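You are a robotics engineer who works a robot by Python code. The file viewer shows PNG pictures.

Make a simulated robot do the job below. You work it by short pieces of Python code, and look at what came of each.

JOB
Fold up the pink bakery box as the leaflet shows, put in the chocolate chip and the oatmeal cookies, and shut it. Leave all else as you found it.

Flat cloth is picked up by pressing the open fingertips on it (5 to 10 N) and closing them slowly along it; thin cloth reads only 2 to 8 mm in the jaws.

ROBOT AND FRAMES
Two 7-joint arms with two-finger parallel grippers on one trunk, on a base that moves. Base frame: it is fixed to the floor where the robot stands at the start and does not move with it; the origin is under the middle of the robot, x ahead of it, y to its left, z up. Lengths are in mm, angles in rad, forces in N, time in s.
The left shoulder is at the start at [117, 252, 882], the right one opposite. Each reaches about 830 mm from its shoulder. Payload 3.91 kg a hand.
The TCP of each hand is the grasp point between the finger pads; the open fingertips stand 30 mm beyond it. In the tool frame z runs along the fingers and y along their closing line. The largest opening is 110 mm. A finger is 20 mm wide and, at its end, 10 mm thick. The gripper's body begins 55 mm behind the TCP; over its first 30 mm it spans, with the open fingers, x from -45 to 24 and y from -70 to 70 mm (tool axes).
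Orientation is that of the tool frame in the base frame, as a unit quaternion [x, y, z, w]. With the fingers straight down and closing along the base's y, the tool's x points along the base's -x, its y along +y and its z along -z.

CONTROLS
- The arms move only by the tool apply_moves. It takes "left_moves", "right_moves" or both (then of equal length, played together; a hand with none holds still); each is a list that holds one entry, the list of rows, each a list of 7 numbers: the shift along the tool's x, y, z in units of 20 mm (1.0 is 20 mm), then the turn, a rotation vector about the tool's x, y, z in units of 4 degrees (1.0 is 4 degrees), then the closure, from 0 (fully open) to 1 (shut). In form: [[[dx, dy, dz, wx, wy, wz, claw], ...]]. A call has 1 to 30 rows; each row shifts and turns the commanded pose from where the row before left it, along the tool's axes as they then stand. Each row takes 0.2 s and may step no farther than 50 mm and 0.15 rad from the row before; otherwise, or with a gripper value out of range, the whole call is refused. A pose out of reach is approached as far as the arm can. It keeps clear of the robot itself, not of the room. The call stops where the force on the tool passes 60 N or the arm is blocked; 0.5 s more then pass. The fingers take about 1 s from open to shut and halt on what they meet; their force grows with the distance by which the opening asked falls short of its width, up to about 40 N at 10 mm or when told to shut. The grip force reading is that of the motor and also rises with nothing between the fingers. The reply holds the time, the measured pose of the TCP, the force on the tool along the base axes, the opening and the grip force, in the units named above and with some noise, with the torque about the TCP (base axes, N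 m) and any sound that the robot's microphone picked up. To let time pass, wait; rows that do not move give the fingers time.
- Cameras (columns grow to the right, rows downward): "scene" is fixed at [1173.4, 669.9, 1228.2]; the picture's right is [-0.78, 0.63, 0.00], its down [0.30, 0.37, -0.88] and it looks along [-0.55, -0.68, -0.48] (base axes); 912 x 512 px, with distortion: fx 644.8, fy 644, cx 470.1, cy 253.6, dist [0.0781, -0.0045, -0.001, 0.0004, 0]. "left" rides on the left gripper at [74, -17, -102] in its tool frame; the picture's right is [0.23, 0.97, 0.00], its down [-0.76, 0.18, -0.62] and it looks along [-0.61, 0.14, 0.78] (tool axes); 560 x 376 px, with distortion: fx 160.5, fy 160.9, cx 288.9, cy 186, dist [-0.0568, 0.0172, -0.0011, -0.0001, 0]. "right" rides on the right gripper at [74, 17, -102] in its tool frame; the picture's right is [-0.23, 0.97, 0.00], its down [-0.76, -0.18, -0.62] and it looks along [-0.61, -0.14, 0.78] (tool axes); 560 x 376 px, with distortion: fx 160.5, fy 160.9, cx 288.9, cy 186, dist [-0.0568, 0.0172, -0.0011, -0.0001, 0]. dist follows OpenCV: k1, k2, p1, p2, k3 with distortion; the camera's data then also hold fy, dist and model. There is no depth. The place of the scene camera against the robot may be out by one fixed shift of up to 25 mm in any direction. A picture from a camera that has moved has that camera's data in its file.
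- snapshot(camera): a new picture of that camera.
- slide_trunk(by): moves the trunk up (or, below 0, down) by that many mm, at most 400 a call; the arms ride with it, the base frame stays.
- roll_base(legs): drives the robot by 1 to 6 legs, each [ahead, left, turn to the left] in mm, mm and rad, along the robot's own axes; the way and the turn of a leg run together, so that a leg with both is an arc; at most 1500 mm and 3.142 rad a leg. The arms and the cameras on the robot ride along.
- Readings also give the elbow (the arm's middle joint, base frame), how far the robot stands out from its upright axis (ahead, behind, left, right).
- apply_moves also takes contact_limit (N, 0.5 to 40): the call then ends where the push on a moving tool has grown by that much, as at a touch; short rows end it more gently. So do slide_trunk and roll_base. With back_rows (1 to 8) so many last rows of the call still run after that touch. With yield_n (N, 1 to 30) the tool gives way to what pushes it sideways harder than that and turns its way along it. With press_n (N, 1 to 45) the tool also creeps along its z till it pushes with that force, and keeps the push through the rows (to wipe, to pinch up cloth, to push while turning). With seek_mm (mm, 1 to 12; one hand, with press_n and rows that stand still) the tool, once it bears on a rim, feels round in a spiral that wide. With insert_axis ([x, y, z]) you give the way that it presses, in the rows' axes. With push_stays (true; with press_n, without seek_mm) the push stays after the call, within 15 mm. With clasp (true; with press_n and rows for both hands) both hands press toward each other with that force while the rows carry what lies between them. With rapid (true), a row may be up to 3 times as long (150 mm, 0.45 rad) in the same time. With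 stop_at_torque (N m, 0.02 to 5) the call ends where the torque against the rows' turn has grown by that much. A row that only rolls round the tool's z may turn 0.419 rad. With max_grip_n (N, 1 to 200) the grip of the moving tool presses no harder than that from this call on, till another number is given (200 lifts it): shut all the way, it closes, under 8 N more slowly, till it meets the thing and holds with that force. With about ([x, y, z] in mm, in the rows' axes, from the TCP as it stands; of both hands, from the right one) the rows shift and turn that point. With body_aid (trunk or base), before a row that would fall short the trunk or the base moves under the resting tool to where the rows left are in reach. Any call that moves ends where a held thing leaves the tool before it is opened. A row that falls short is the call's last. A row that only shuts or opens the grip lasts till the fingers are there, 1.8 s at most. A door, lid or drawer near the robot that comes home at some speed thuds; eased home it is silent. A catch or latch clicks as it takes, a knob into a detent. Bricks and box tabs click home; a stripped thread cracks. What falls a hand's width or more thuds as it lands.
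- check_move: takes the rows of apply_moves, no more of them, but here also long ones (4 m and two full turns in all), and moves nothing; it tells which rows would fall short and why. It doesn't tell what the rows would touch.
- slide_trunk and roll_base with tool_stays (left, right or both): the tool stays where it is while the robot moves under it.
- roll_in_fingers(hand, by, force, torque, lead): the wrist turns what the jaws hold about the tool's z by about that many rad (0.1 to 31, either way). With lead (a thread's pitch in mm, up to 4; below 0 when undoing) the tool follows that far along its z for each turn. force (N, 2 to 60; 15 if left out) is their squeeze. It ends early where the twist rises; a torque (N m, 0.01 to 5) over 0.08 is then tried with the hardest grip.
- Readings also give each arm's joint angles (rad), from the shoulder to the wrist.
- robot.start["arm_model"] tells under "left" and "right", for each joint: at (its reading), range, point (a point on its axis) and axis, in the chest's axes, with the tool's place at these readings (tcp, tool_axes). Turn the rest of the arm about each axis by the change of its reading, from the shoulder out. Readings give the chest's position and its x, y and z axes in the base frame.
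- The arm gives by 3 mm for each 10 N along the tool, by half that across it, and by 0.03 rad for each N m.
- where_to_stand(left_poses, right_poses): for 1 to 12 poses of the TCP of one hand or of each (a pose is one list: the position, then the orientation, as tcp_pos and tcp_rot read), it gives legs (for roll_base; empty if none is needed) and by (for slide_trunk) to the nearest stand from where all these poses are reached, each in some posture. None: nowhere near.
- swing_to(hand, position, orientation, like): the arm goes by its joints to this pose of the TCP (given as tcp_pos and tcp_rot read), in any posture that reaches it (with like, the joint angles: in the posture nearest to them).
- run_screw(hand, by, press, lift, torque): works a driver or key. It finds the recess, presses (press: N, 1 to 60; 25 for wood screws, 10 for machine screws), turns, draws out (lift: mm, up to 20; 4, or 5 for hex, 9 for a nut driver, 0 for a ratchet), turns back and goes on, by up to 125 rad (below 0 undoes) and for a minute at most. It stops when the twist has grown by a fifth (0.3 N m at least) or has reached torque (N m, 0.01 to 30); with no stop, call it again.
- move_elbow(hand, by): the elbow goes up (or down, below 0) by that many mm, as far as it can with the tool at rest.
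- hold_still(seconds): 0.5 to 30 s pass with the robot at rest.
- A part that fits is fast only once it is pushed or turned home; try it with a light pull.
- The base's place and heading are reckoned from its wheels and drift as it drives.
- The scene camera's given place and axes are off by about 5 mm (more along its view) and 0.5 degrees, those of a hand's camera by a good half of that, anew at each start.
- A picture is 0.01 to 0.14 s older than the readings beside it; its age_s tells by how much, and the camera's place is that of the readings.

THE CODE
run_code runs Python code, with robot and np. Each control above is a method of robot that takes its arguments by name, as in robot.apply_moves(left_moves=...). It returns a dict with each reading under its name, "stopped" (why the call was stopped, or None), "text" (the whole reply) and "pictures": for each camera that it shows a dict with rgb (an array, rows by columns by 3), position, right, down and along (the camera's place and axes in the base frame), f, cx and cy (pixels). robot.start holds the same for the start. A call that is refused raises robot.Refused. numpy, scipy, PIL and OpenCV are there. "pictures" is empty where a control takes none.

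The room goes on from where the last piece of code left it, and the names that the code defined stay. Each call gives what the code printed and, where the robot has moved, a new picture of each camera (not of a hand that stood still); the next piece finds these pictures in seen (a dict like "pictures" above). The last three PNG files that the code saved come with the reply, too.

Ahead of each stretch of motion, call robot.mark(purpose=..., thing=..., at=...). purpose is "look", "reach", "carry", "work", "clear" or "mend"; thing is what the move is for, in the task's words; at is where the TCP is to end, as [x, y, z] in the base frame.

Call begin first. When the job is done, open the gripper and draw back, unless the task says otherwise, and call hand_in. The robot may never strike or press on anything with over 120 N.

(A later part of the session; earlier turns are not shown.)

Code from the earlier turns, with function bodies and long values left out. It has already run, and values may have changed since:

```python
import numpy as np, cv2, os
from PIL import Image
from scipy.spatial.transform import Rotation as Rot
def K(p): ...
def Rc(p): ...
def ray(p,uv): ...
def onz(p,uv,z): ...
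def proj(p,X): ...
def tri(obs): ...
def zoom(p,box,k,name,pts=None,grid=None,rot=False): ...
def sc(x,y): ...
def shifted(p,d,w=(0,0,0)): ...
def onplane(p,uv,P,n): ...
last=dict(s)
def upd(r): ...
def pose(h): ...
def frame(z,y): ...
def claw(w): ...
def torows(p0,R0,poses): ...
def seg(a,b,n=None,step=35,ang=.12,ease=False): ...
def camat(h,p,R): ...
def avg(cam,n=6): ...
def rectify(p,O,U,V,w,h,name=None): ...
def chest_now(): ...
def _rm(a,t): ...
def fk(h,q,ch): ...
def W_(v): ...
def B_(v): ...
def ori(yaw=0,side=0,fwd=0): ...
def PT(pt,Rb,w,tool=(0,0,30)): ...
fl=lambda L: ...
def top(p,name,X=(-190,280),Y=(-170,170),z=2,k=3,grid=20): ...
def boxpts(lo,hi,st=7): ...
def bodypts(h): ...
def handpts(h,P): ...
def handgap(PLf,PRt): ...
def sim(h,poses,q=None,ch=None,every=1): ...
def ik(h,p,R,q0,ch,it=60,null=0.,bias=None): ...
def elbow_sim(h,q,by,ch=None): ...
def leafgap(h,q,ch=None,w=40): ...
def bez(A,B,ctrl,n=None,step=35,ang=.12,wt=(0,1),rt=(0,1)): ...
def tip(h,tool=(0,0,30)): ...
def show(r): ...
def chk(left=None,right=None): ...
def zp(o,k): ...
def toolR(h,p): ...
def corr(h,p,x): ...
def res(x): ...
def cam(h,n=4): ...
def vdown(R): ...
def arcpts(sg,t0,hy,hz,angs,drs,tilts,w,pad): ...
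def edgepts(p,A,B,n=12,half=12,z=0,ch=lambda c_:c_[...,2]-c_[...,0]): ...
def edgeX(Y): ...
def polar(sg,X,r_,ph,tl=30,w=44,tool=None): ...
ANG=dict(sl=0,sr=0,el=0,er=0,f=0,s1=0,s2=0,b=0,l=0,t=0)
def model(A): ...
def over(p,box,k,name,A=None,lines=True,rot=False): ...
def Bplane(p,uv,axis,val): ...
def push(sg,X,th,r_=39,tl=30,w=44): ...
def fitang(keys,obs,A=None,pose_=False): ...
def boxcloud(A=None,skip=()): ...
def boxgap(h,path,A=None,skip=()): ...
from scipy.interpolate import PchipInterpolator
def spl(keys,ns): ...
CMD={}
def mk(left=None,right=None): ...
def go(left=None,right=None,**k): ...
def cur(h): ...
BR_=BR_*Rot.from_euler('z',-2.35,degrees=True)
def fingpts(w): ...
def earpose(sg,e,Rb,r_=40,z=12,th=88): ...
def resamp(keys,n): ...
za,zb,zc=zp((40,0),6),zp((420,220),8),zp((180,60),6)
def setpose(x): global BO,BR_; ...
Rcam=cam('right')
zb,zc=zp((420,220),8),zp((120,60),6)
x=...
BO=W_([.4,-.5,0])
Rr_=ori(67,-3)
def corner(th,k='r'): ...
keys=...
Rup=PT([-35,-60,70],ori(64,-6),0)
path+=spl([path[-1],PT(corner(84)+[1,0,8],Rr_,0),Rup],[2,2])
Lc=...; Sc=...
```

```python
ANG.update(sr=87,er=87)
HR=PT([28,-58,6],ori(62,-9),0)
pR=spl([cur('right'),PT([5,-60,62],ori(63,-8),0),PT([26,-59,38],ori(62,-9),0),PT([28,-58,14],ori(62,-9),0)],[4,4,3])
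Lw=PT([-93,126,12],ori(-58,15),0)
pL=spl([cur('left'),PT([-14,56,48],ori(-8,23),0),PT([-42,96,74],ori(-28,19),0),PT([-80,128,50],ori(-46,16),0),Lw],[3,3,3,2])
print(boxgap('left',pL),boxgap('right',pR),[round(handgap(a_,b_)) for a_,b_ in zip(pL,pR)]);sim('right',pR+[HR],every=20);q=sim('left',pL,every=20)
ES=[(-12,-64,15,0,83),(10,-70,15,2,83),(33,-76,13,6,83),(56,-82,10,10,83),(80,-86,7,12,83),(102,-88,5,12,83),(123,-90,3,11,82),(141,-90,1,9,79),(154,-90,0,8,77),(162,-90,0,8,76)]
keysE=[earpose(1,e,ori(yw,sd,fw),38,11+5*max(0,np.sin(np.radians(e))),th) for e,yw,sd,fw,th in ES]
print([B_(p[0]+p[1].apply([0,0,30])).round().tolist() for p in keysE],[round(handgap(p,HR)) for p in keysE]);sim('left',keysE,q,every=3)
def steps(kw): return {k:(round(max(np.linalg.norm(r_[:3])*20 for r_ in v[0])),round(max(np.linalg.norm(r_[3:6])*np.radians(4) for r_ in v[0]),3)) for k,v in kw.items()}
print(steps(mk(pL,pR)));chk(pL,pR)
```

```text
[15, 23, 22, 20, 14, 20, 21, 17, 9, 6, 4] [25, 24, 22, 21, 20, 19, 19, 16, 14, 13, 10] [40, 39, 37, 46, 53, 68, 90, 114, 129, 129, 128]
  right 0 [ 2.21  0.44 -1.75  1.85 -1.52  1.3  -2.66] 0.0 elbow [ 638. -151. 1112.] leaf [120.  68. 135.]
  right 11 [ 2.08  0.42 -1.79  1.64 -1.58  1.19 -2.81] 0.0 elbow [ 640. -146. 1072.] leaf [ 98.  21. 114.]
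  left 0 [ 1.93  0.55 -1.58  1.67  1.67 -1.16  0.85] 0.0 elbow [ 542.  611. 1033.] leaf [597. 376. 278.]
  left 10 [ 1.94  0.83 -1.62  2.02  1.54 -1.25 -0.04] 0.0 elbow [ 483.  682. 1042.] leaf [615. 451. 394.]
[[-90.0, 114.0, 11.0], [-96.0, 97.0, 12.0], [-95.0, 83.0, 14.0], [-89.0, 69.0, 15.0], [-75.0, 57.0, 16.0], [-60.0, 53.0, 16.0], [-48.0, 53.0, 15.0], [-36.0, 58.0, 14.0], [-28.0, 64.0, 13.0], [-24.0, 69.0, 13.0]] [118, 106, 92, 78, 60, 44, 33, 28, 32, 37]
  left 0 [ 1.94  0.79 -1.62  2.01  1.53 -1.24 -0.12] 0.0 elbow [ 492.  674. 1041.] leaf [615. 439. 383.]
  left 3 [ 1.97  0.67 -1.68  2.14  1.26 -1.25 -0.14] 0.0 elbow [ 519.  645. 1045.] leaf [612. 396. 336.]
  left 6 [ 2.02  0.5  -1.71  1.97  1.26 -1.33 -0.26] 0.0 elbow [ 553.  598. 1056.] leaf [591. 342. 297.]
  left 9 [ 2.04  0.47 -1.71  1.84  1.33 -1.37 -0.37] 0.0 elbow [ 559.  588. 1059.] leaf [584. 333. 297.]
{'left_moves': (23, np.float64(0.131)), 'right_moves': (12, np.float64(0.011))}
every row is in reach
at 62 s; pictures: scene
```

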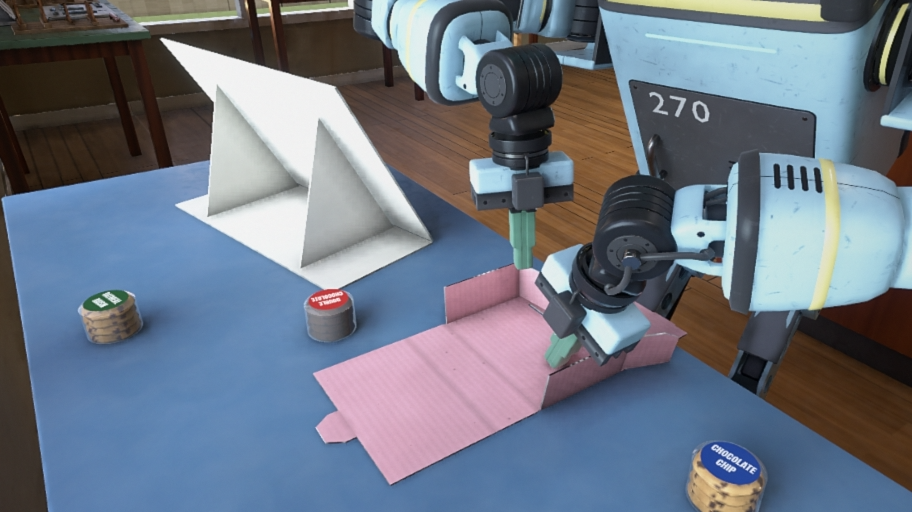

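```python
robot.mark(purpose='reach',thing='left ear of the box',at=Lw[0].tolist())
r=go(pL,pR)
robot.mark(purpose='work',thing='pink bakery box (hold the base down)',at=HR[0].tolist())
r=go(right=seg(cur('right'),HR,n=2)+[HR]*2,press_n=14,insert_axis=vdown(HR[1]),push_stays=True)
path=resamp([cur('left')]+keysE,14);path+=[path[-1]]*2
if chk(left=path):
    robot.mark(purpose='work',thing='left ear of the box (fold in)',at=path[-1][0].tolist())
    r=go(left=path);ANG.update(el=162,sl=76);Lc=cam('left');over(Lc,(170,60,430,240),6,'a.png');Sc=cam('scene');over(Sc,(500,280,700,420),8,'b.png')
```

```text
clock: 65.0 | left_force: [0.1, -0.1, 0.2] | left_gripper_width: 0.0 | left_grasp_force: 31.1 | right_force: [0.1, 0.0, -0.2] | right_gripper_width: 0.1 | right_grasp_force: 30.6 | left joints allow a turn about the tool's z of: [2.967, -2.967] | right joints allow a turn about the tool's z of: [5.76, -0.175]
   tips L [-93.62 125.96   7.25] R [ 27.85 -59.08  15.26]
   err left [-0.22 -0.03 -4.76] [-0.02  0.69 -0.37]
   err right [-0.39 -0.87  1.29] [-0.41 -0.46 -0.1 ]
clock: 66.0 | left_force: [-0.1, 0.1, 0.0] | left_mean force: [0.35, 0.02, 0.39] | left_gripper_width: 0.0 | left_grasp_force: 31.2 | right_force: [-3.9, -2.3, 17.0] | right_mean force: [-3.44, -1.96, 19.24] | right_still pressing with: 14 | right_gripper_width: 0.1 | right_grasp_force: 30.9 | right joints allow a turn about the tool's z of: [5.76, -0.175]
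   tips L [-94.81 125.95   8.14] R [ 26.33 -57.7    3.46]
   err right [-1.83  0.49 -2.51] [-0.38 -0.3  -0.08]
every row is in reach
clock: 69.8 | left_force: [-0.1, -0.1, 0.4] | left_mean force: [-0.04, -0.47, 0.18] | left_gripper_width: 0.0 | left_grasp_force: 30.9 | right_force: [-0.8, -2.7, 14.4] | right_mean force: [-1.51, -2.38, 14.17] | right_still pressing with: 14 | right_gripper_width: 0.1 | right_grasp_force: 30.4 | left joints allow a turn about the tool's z of: [2.618, -3.491]
   tips L [-25.07  67.09   7.28] R [ 26.44 -57.48   3.57]
   err left [-0.64 -1.78 -5.24] [-0.25  0.35 -0.38]
at 70 s; pictures: scene, right, left, a.png, b.png
```

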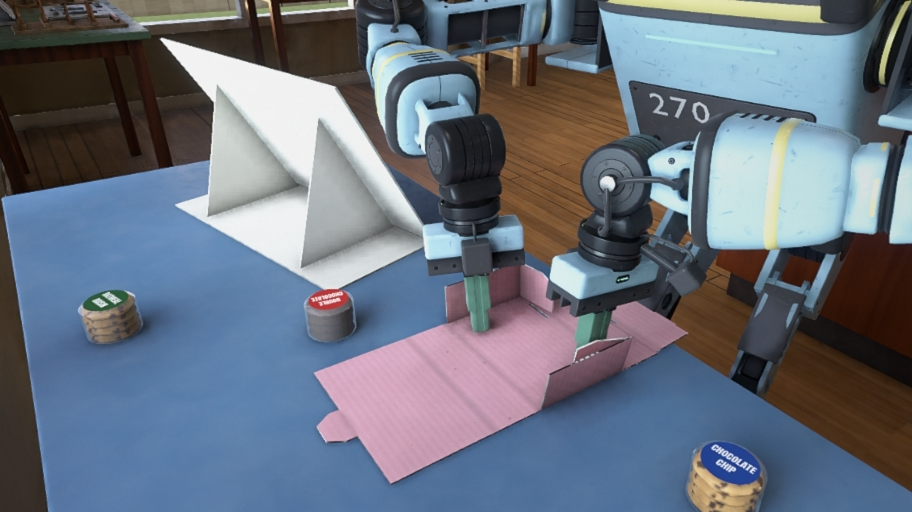

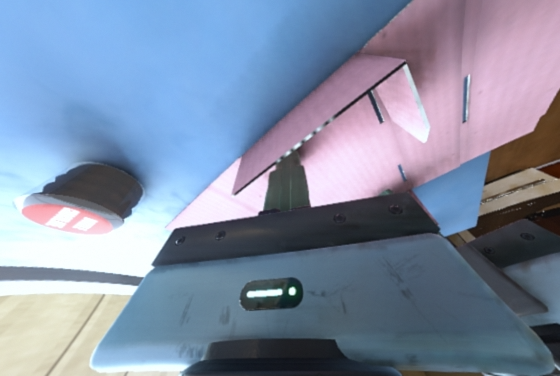

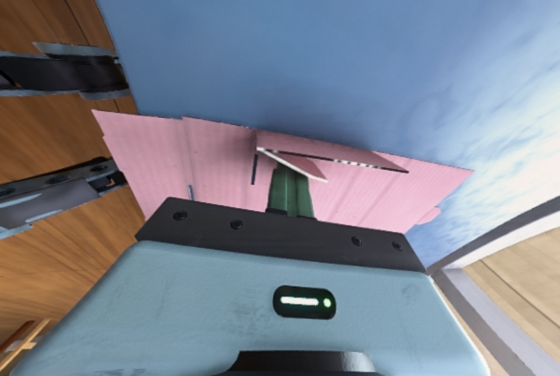

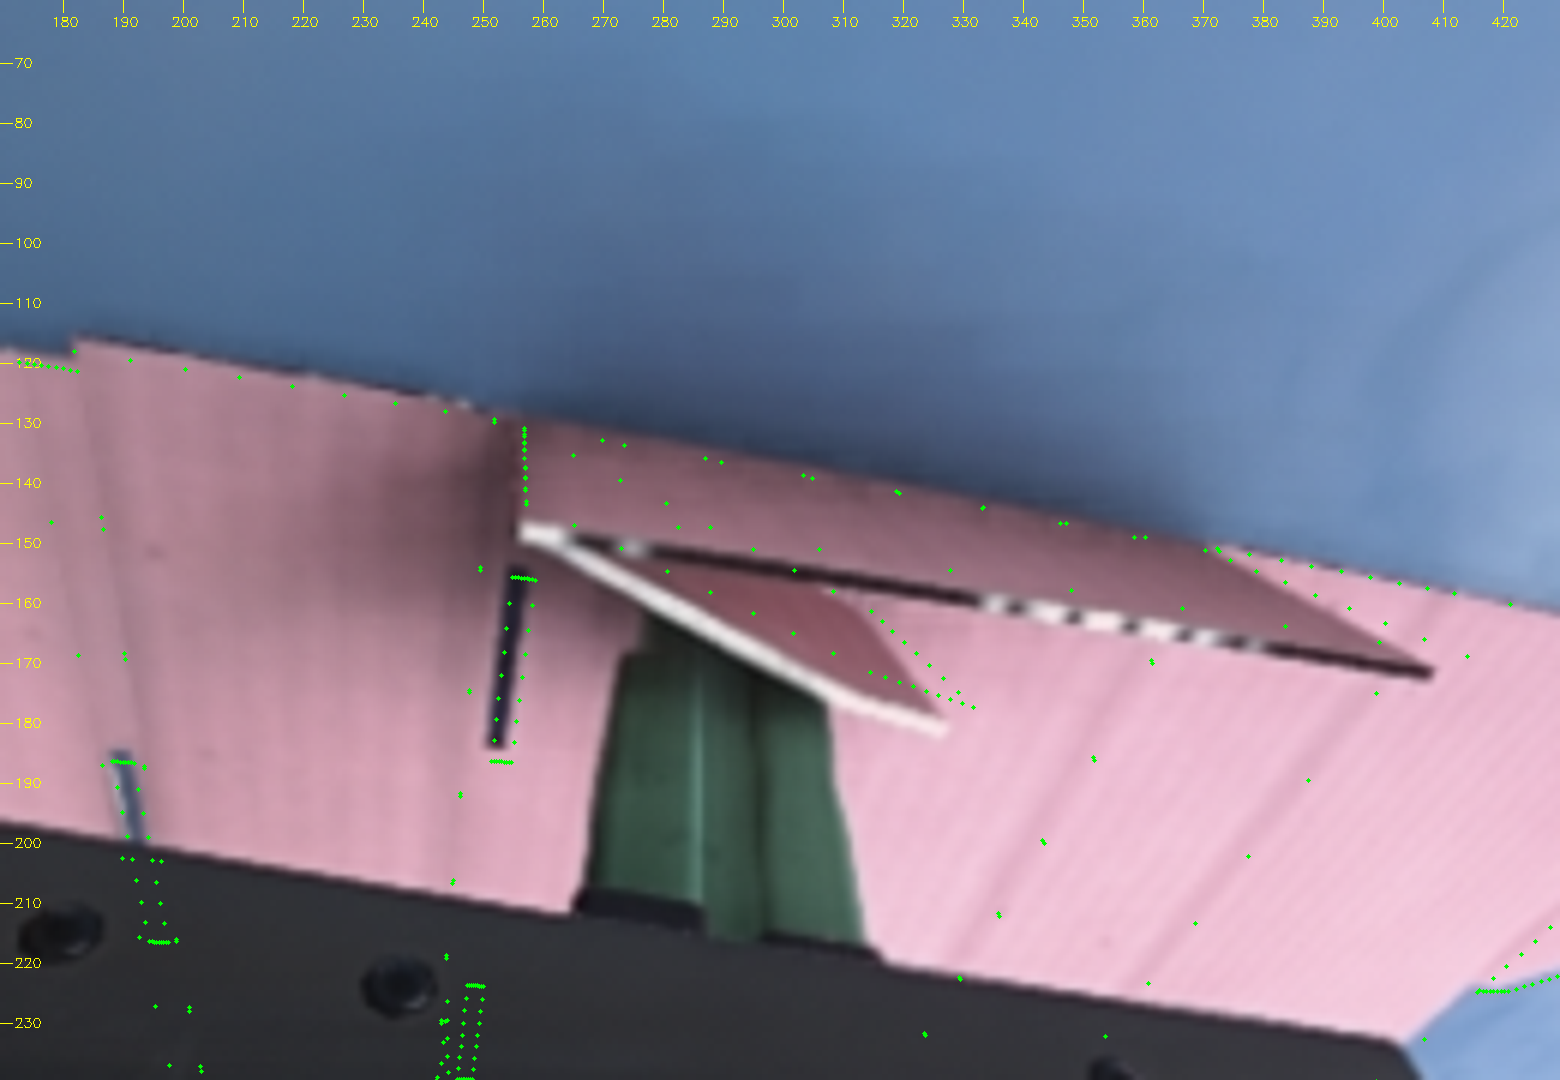

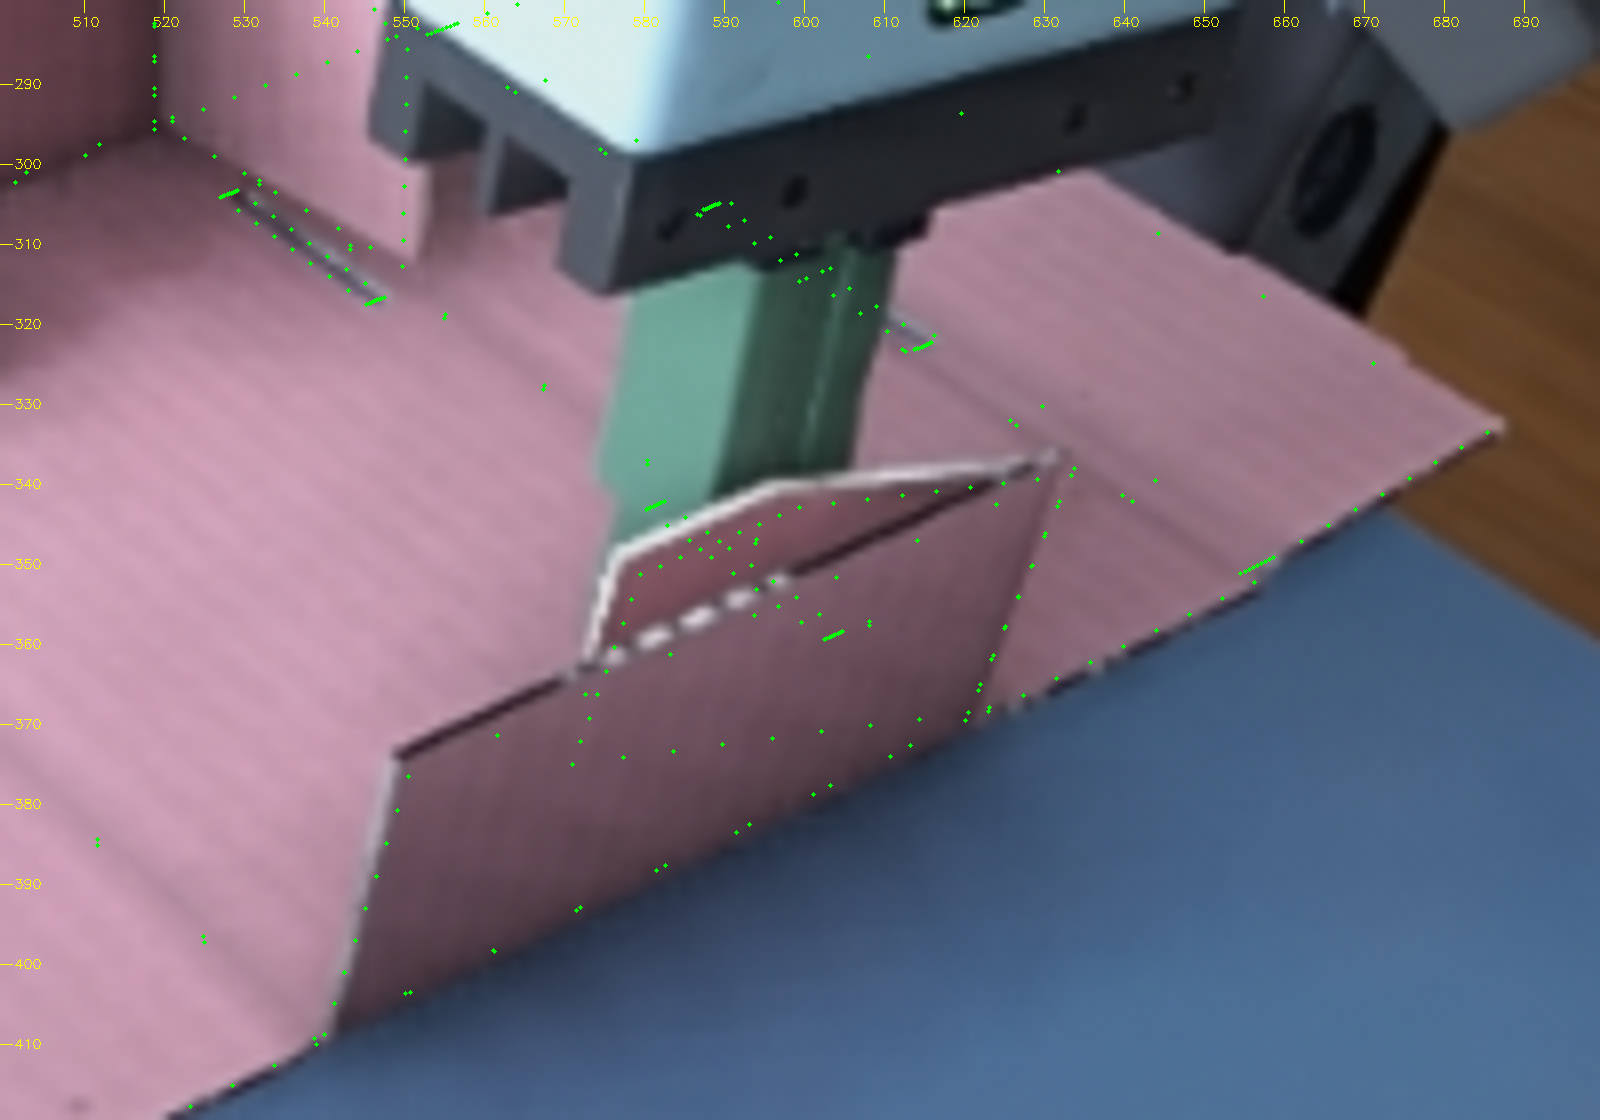

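```python
def cmd_est(h):
    p,R=pose(h);F=np.array(last[h+'_force'])
    if np.linalg.norm(F)<2.5: return p,R
    return p-R.apply(np.array([.2,.2,.38])*R.inv().apply(F)),R
def mk(left=None,right=None):
    kw={};n=max(len(x) for x in(left,right) if x)
    for h,L in(('left',left),('right',right)):
        if L: kw[h+'_moves']=[torows(*(CMD[h][:2] if CMD.get(h) else cmd_est(h)),list(L)+[L[-1]]*(n-len(L)))]
    return kw
def resync(h,dp):
    p,R,w=CMD[h];CMD[h]=(p+BR_.apply(dp),R,w)
resync('left',[-.6,-.7,-4.7]);CMD['left']=(CMD['left'][0],Rot.from_rotvec(BR_.apply(np.radians([-.1,.45,-.37])))*CMD['left'][1],0)
BO=W_([-1,0,0])
keys=[cur('left')]+[earpose(1,e,ori(yw,sd,fw),38,z,th) for e,yw,sd,fw,th,z in[(143,-90,1,9,81,8),(122,-90,2,11,83,8),(100,-90,3,13,85,8),(78,-90,3,15,85,8.5),(58,-90,3,17,85,12)]]
path=resamp(keys,7)+[PT([-100,70,22],ori(-90,2,20),0)];print([round(handgap(p,cur('right'))) for p in path])
robot.mark(purpose='clear',thing='left ear of the box',at=path[-1][0].tolist())
r=go(left=path);ANG.update(el=85,sl=82);Lc=cam('left');over(Lc,(230,80,490,260),6,'a.png');Sc=cam('scene');over(Sc,(500,260,700,420),7,'b.png')
```

```text
[28, 25, 31, 40, 45, 51, 60, 68]
clock: 71.8 | left_force: [0.7, 0.2, 0.0] | left_gripper_width: 0.0 | left_grasp_force: 30.9 | right_force: [-2.2, -1.6, 15.4] | right_still pressing with: 14 | right_gripper_width: 0.1 | right_grasp_force: 31.0 | left joints allow a turn about the tool's z of: [3.491, -3.491]
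   tips L [-100.75   67.95   19.69] R [ 27.44 -57.48   3.57]
   err left [-0.87 -2.05 -2.36] [-0.11 -0.24  0.31]
at 72 s; pictures: scene, left, a.png, b.png
```

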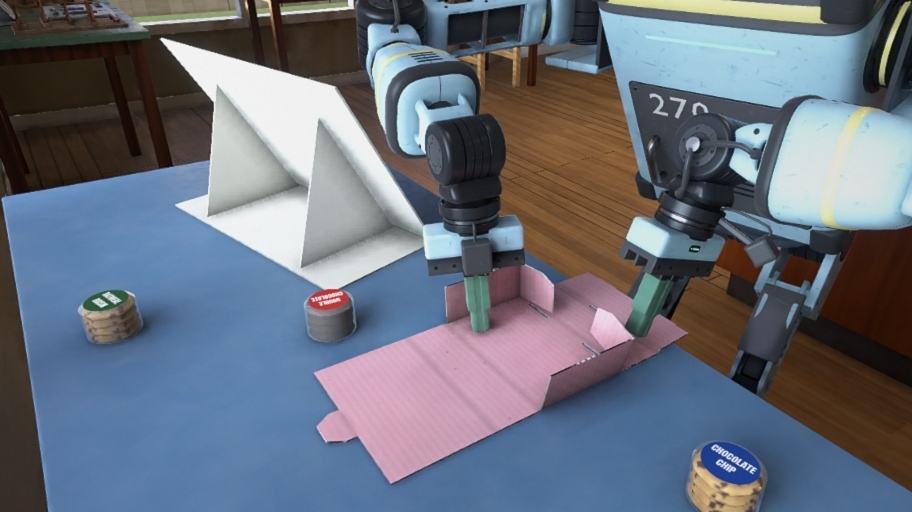

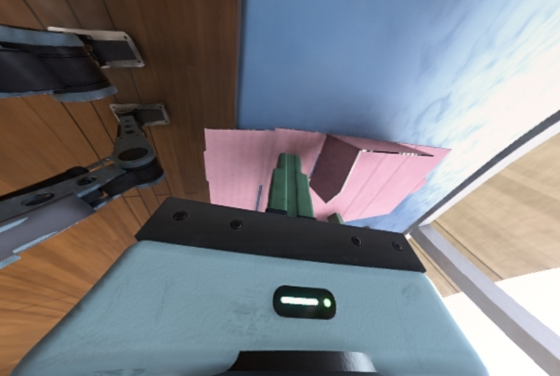

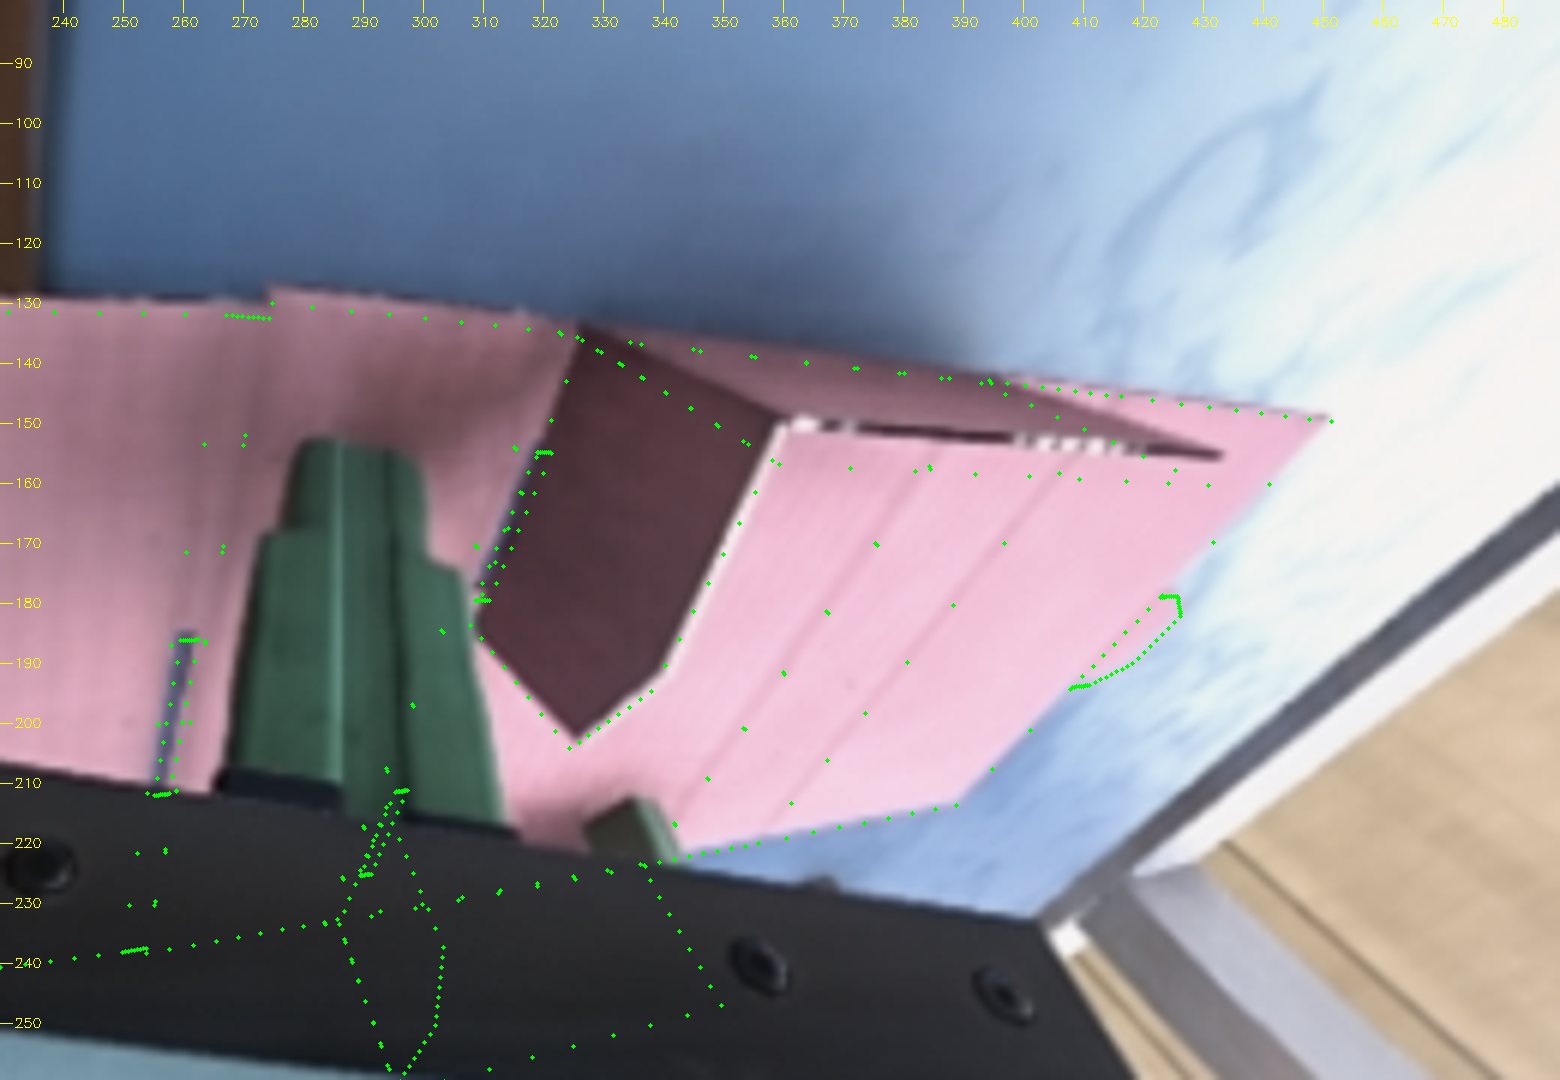

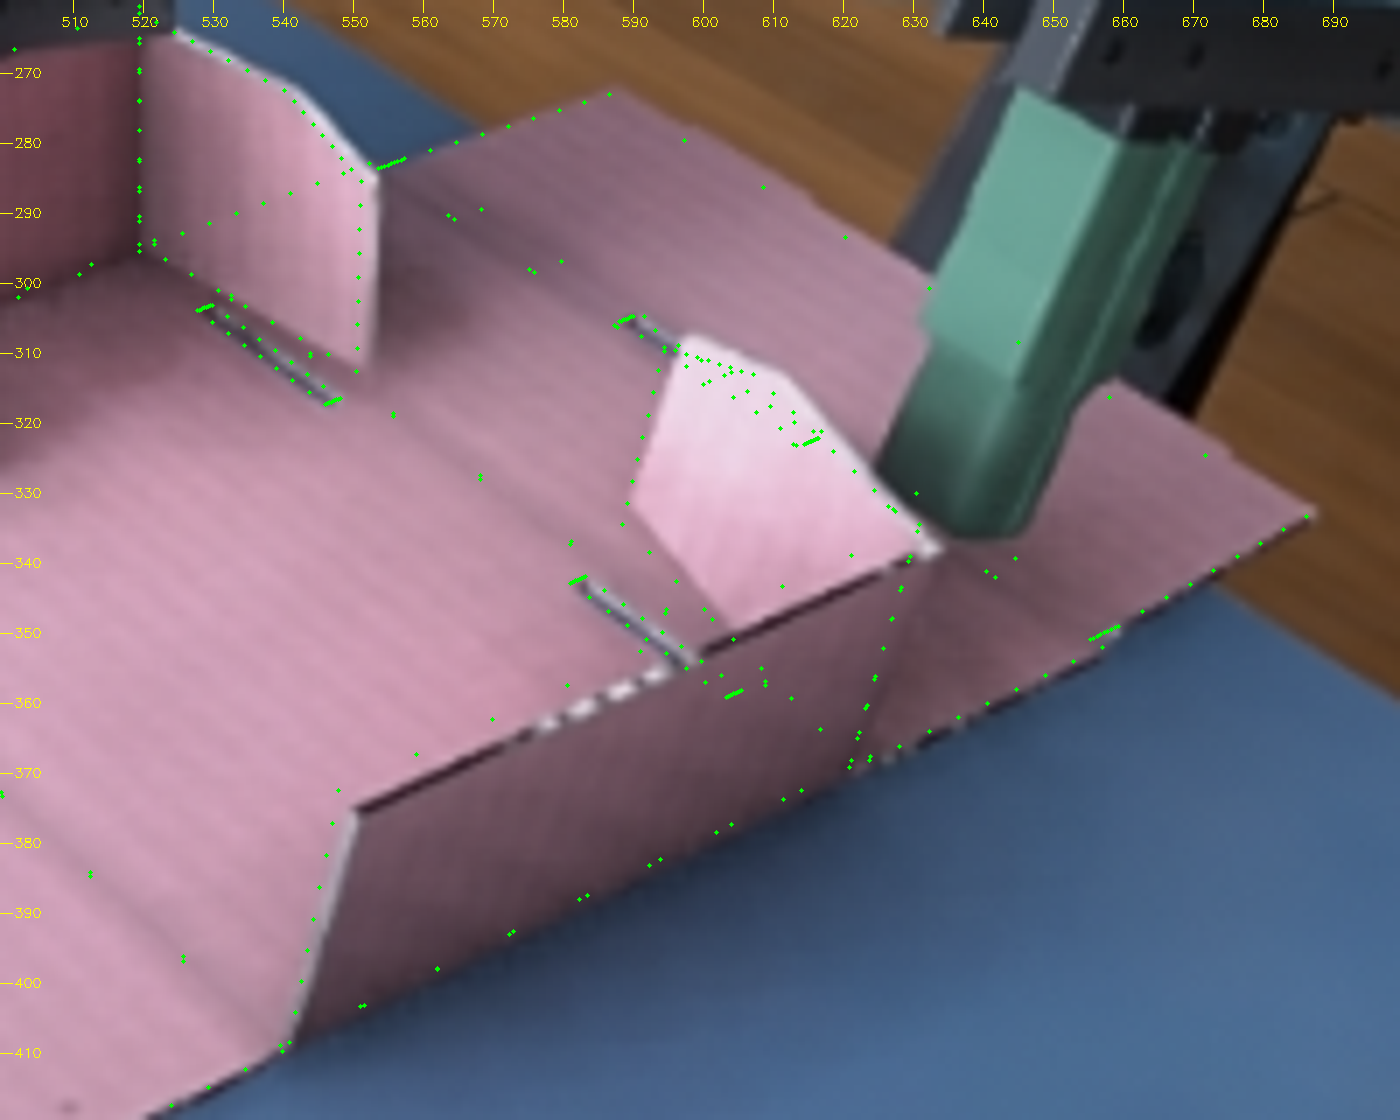

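```python
zb=zp((500,260),7)
x=fitang(['sl','el','sr','er'],[(Sc,'sl',2,zb(354,812)),(Sc,'sl',3,zb(940,546)),(Sc,'el',4,zb(629,503)),(Sc,'el',3,zb(685,337)),(Sc,'er',3,zb(378,178)),(Sc,'er',4,zb(370,371)),(Sc,'er',2,zb(297,88)),(Sc,'s2',1,zb(1319,513)),(Sc,'s2',2,zb(615,87)),(Sc,'sl',1,zb(290,1045))],pose_=True)
ANG.update(zip(['sl','el','sr','er'],x[:4]));setpose(x);print(edgeX(0),edgeX(45))
def FQ(qx,qz,tl,w): return np.array([qx-(w/2+10)*np.cos(np.radians(tl)),qz-(w/2+10)*np.sin(np.radians(tl)),tl,w])   # by far finger's outer corner
def FN(nx,nz,tl,w): return np.array([nx+w/2*np.cos(np.radians(tl)),nz+w/2*np.sin(np.radians(tl)),tl,w])               # by near pad's lower edge
def sdf(P,hs):
    t=np.radians(hs[2]);ey_=np.array([np.cos(t),np.sin(t)]);eu=np.array([-np.sin(t),np.cos(t)]);y=(P-hs[:2])@ey_;u=(P-hs[:2])@eu;sg=np.sign(y);ya=np.abs(y)-hs[3]/2
    D=np.full(len(P),1e9);N=np.zeros((len(P),2))
    for cy,cu,hy,hu in((5,42.5,5,42.5),(7.5,55,7.5,30)):
        qy=np.abs(ya-cy)-hy;qu=np.abs(u-cu)-hu;oy=np.maximum(qy,0);ou=np.maximum(qu,0);o=np.hypot(oy,ou);d=o+np.minimum(np.maximum(qy,qu),0)
        gy=np.where(o>0,oy/(o+1e-9),qy>qu)*np.sign(ya-cy)*sg;gu=np.where(o>0,ou/(o+1e-9),qy<=qu)*np.sign(u-cu)
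        m=d<D;D[m]=d[m];N[m]=(gy[:,None]*ey_+gu[:,None]*eu)[m]
    return D,N
def chain(th,Ls,o,sx,ss):
    c_=np.cumsum(np.radians(th));d=np.c_[sx*np.cos(c_),np.sin(c_)];J=np.vstack([o,o+np.cumsum(d*np.array(Ls)[:,None],0)])
    return np.vstack([J[i]+ss[i][:,None]*d[i] for i in range(len(Ls))]),J
from scipy.optimize import minimize
def simflap(keys,Ls=(52,6.6,50.5),o=(-60,.75),sx=-1,kr=(1,1,1),mu=.8,lim=(92,100,100),th0=(0,0,0),sub=8,name='a.png',band=18):
    ss=[np.linspace(0,L,int(L/.7)+1) for L in Ls];o=np.array(o,float);th=np.array(th0,float);mx=th.copy();k=.66*np.array(kr);out=[];fr=None
    H=PchipInterpolator(np.arange(len(keys)),keys)(np.linspace(0,len(keys)-1,(len(keys)-1)*sub+1))
    def loc(P,hs):
        t=np.radians(hs[2]);y=(P-hs[:2])@[np.cos(t),np.sin(t)];return np.c_[np.abs(y)-hs[3]/2,(P-hs[:2])@[-np.sin(t),np.cos(t)]]
    for n_,hs in enumerate(H):
        tp=th.copy();t0=.65*np.maximum(0,mx-57)
        def E(t):
            P,_=chain(t,Ls,o,sx,ss);pen=np.maximum(0,1.0-sdf(P,hs)[0])
            e=np.sum(k*(.5*(t-t0)**2+band*np.sqrt((t-tp)**2+.01)))*np.pi/180+4*np.sum(pen**2)+np.sum(np.maximum(0,t-lim)**2)
            if fr is not None: e+=mu*np.sum(fr[1]*np.sqrt(np.sum((loc(P[fr[0]],hs)-fr[2])**2,1)+.003))
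            return e
        th=minimize(E,th,method='L-BFGS-B',bounds=[(t-4,t+4) for t in th]).x;mx=np.maximum(mx,th);P,J=chain(th,Ls,o,sx,ss);pen=np.maximum(0,1.0-sdf(P,hs)[0]);ii=np.nonzero(pen)[0]
        fr=(ii,np.minimum(8*pen[ii],3),loc(P[ii],hs)) if len(ii) else None
        if n_%sub==0: out.append((hs,th.copy(),J,8*pen.sum()))
    ims=[]
    for hs,t_,J,F in out:
        im=np.full((340,380,3),255,np.uint8);tp_=lambda p:(int((p[0]-o[0]+(150 if sx<0 else 130))*1.7),int(270-p[1]*1.7))
        cv2.line(im,tp_((-143,0)),tp_((100,0)),(0,0,255),1);cv2.line(im,tp_((-56,0)),tp_((-56,51)),(200,200,200),1)
        for i in range(len(J)-1): cv2.line(im,tp_(J[i]),tp_(J[i+1]),(255,0,100),2)
        t=np.radians(hs[2]);ey_=np.array([np.cos(t),np.sin(t)]);eu=np.array([-np.sin(t),np.cos(t)])
        for sg in(1,-1): cv2.polylines(im,[np.array([tp_(hs[:2]+sg*(hs[3]/2+y)*ey_+u*eu) for y,u in((0,0),(10,0),(10,25),(15,25),(15,85),(0,85))])],True,(0,130,0),1)
        cv2.putText(im,'%d %d %d F%.1f'%(*t_,F),(5,330),0,.5,(0,0,0),1);ims.append(im)
    while len(ims)%5: ims.append(ims[0]*0+255)
    Image.fromarray(np.vstack([np.hstack(ims[i:i+5]) for i in range(0,len(ims),5)])).save(name)
FK_=[FQ(-159,-17,32,20),FQ(-157,2,32,24),FQ(-150,24,32,28),FQ(-137,45,32,32),FQ(-119,64,32,36),FQ(-97,77,32,40),FQ(-74,83,32,42),FQ(-53,81,34,42),FN(-78,42,35,42),FN(-63,36,34,40),FN(-61,34,22,38),FN(-61,30,10,34),FN(-61,22,3,26),FN(-61,16,0,16),FN(-61,14,0,9)]
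simflap(FK_);simflap(FK_,kr=(1,.5,.5),mu=.5,name='b.png')
```

```text
{'sl': np.float64(77.1), 'el': np.float64(85.6), 'sr': np.float64(87.4), 'er': np.float64(84.8), 'dx': np.float64(-0.7), 'dy': np.float64(0.1), 'dyaw': np.float64(-0.3)} [ 0.5 -0.3  0.3 -0.4  0.   0.2  0.1  0.2 -0.2  0.2  0.1 -0.4  0.1  0.1 -1.1  0.8  0.2  1.1 -0.2 -0.6]
-139.96625925213212 -140.5746625858206
at 72 s; pictures: a.png, b.png
```

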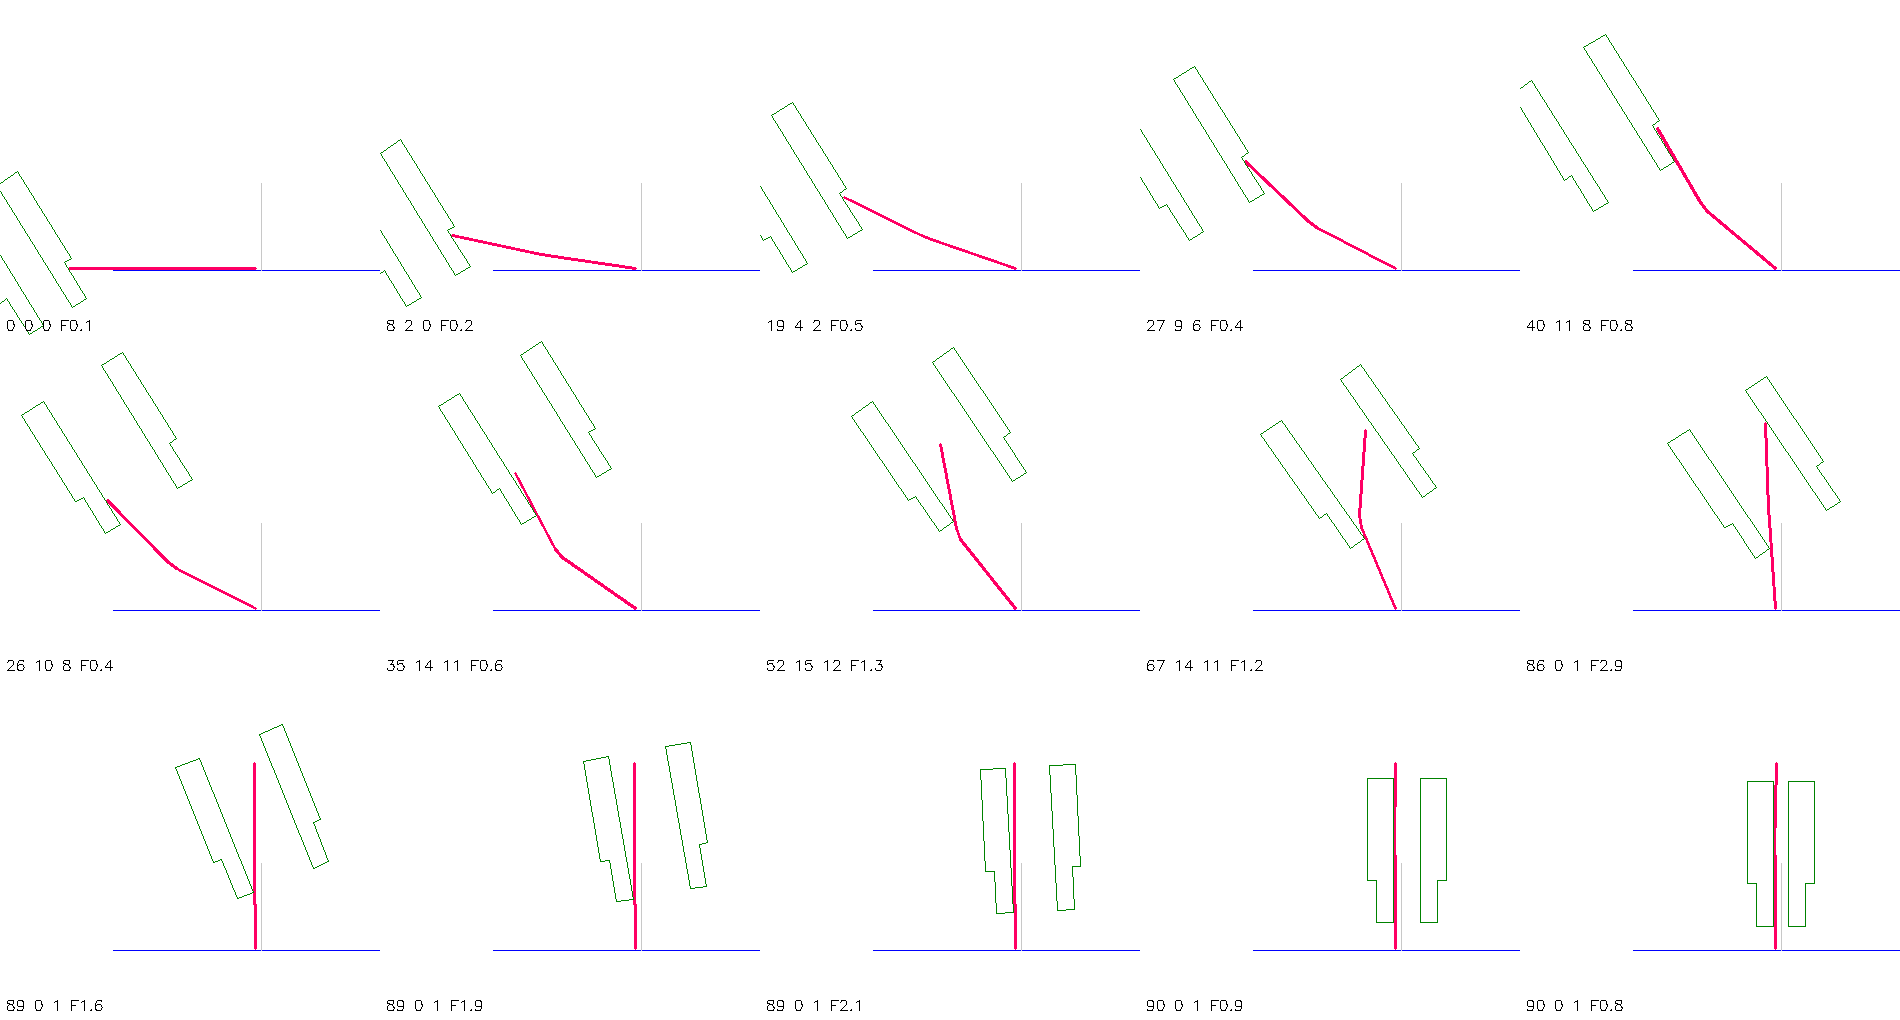

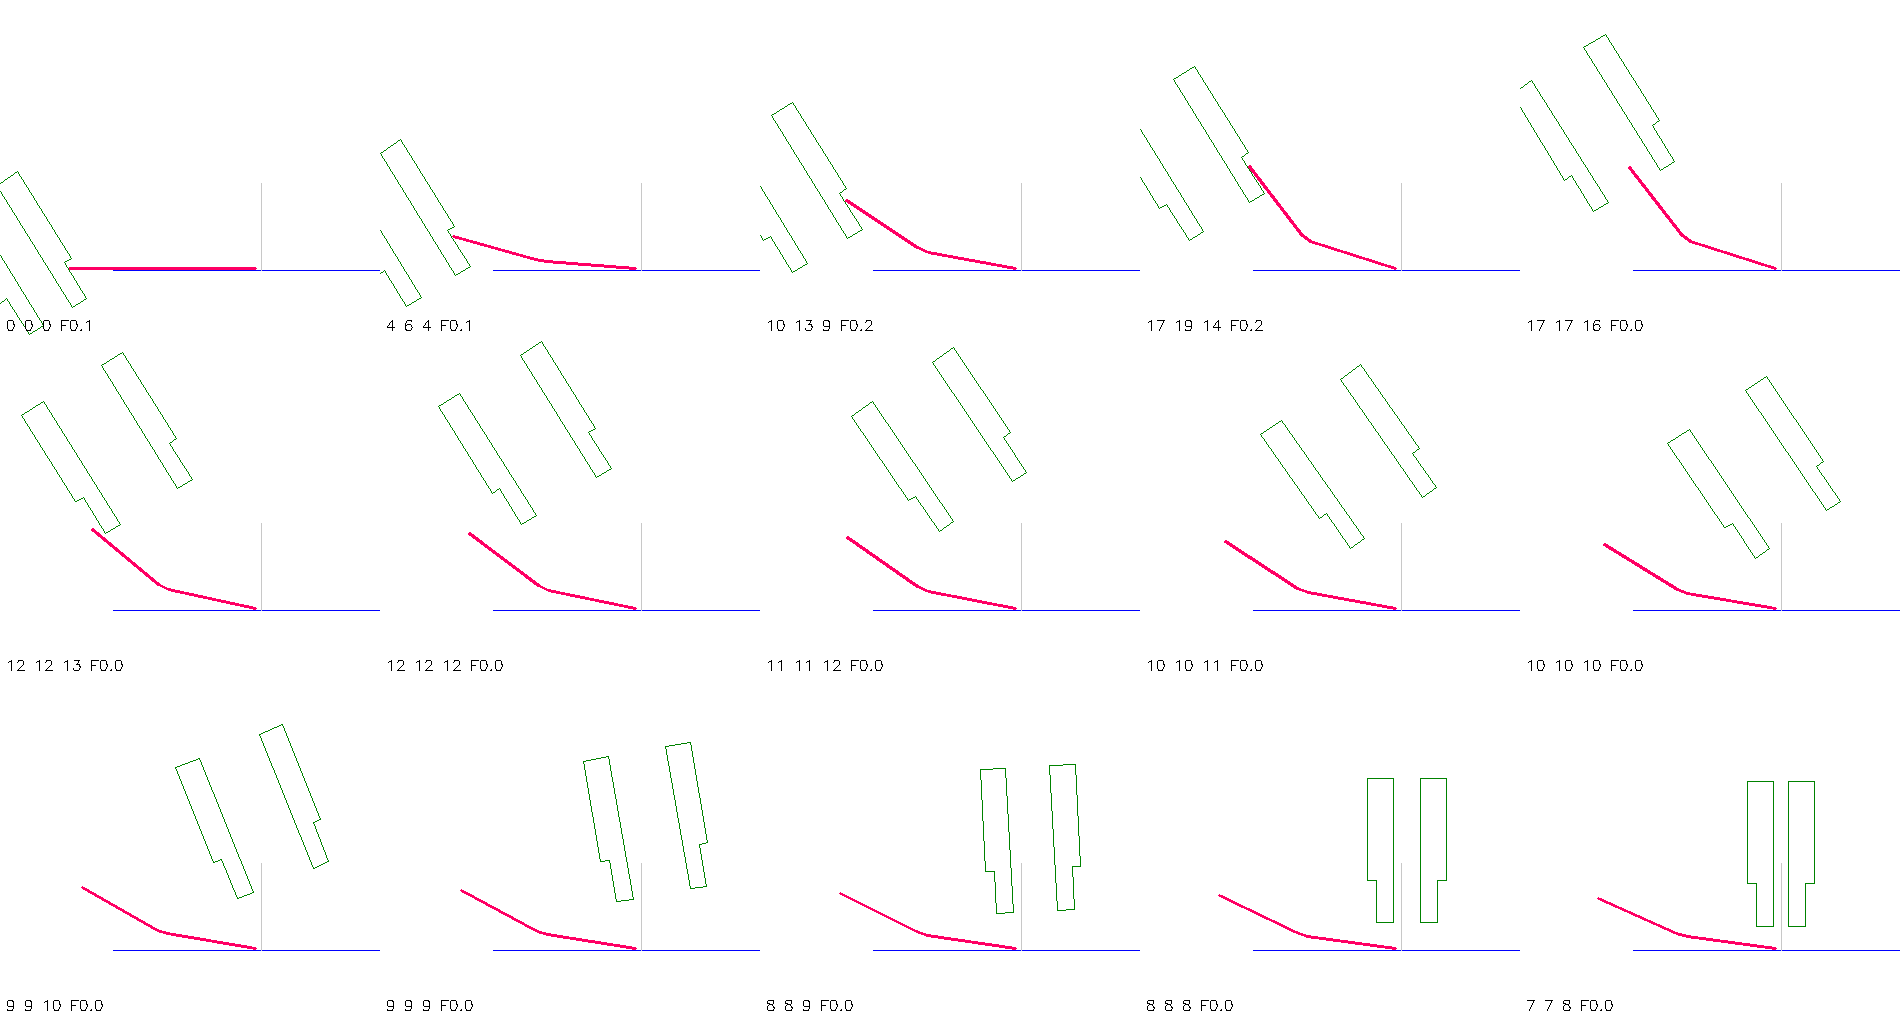

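```python
import time
def fpoly(hs):
    t=np.radians(hs[2]);ey_=np.array([np.cos(t),np.sin(t)]);eu=np.array([-np.sin(t),np.cos(t)]);yu=np.array(((0,0),(10,0),(10,25),(15,25),(15,85),(0,85)),float)
    return [hs[:2]+sg*(hs[3]/2+yu[:,:1])*ey_+yu[:,1:]*eu for sg in(1,-1)]
def simflap(keys,Ls=(52,6.6,50.5),o=(-60,.75),sx=-1,kr=(1,1,1),mu=.8,lim=(92,100,100),th0=(0,0,0),mx0=None,sub=500,name='a.png',band=18,ox=150):
    o=np.array(o,float);th=np.radians(np.array(th0,float));mx=th.copy() if mx0 is None else np.radians(np.array(mx0,float));k=38*np.array(kr);Ls=np.array(Ls);out=[];n=len(Ls)
    H=PchipInterpolator(np.arange(len(keys)),keys)(np.linspace(0,len(keys)-1,(len(keys)-1)*sub+1));anc=th.copy();br={};KC=8.;tf=k*np.radians(band);dth=np.zeros(n);Pp=fpoly(H[0])
    for n_,hs in enumerate(H):
        c_=np.cumsum(th);d=np.c_[sx*np.cos(c_),np.sin(c_)];J=np.vstack([o,o+np.cumsum(d*Ls[:,None],0)]);Pn=fpoly(hs)
        anc=np.clip(anc,th-.01,th+.01);ov=np.maximum(0,th-np.radians(lim))
        tau=-k*(th-.65*np.maximum(0,mx-1))-tf*(th-anc)/.01-2e4*ov;Km=np.diag(k+tf/.01*.3+2e4*(ov>0));cs=[]
        for fi in(0,1):
            for vi in(0,1,3):
                v=Pn[fi][vi];s_=np.clip(((v-J[:-1])*d).sum(1),0,Ls);cp=J[:-1]+s_[:,None]*d;ds=np.linalg.norm(cp-v,axis=1);i=ds.argmin()
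                if ds[i]<1.2: cs.append(((fi,vi),i,cp[i],(cp[i]-v)/ds[i],1.2-ds[i],v-Pp[fi][vi]))
        D,N=sdf(J[1:],hs)
        for i in np.nonzero(D<1.2)[0]:
            fi=int(np.linalg.norm(Pn[0][2]-J[i+1])>np.linalg.norm(Pn[1][2]-J[i+1]));cs.append((('j',i),i,J[i+1],N[i],1.2-D[i],Pn[fi][2]-Pp[fi][2]))
        F=0;nb={}
        for key,i,p,nn,pen,mv in cs:
            rr=p-J[:-1];Jc=np.array([-rr[:,1],rr[:,0]])*sx;Jc[:,i+1:]=0;tt=np.array([-nn[1],nn[0]])
            b=np.clip(br.get(key,0)+(mv-Jc@dth)@tt,-mu*pen,mu*pen);nb[key]=b;tau+=Jc.T@(KC*(pen*nn+b*tt));jn=nn@Jc;jt=tt@Jc
            Km+=KC*(1.3*np.outer(jn,jn)+(1 if abs(b)<mu*pen*.999 else .3)*np.outer(jt,jt));F+=KC*pen
        br=nb;Pp=Pn;dth=np.clip(np.linalg.solve(Km,tau),-.004,.004);th=th+dth;mx=np.maximum(mx,th)
        if n_%sub==0: out.append((hs,np.degrees(th),J,F))
    ims=[]
    for hs,t_,J,F in out:
        im=np.full((300,340,3),255,np.uint8);tp_=lambda p:(int((p[0]-o[0]+ox)*1.4),int(250-p[1]*1.4))
        cv2.line(im,tp_((-141,0)),tp_((300,0)),(0,0,255),1);cv2.line(im,tp_((-56,0)),tp_((-56,51)),(200,200,200),1)
        for i in range(len(J)-1): cv2.line(im,tp_(J[i]),tp_(J[i+1]),(255,0,100),2)
        for Pn in fpoly(hs): cv2.polylines(im,[np.array([tp_(p) for p in Pn])],True,(0,130,0),1)
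        cv2.putText(im,' '.join('%d'%v for v in t_)+' F%.1f'%F,(5,290),0,.5,(0,0,0),1);ims.append(im)
    while len(ims)%5: ims.append(ims[0]*0+255)
    Image.fromarray(np.vstack([np.hstack(ims[i:i+5]) for i in range(0,len(ims),5)])).save(name)
FK_=[FQ(-159,-17,32,20),FQ(-157,2,32,24),FQ(-150,24,32,28),FQ(-136,44,33,32),FQ(-117,61,34,36),FQ(-95,73,35,40),FQ(-72,79,36,42),FQ(-52,79,37,42),FN(-77,42,38,42),FN(-63,36,37,40),FN(-62,34,22,38),FN(-62,30,10,34),FN(-62,22,3,26),FN(-62,16,0,16),FN(-62,14,0,9.5)]
t0=time.time();simflap(FK_);simflap(FK_,kr=(1,.5,.5),mu=.5,name='b.png');print(time.time()-t0)
```

```text
2.8595361709594727
at 72 s; pictures: a.png, b.png
```

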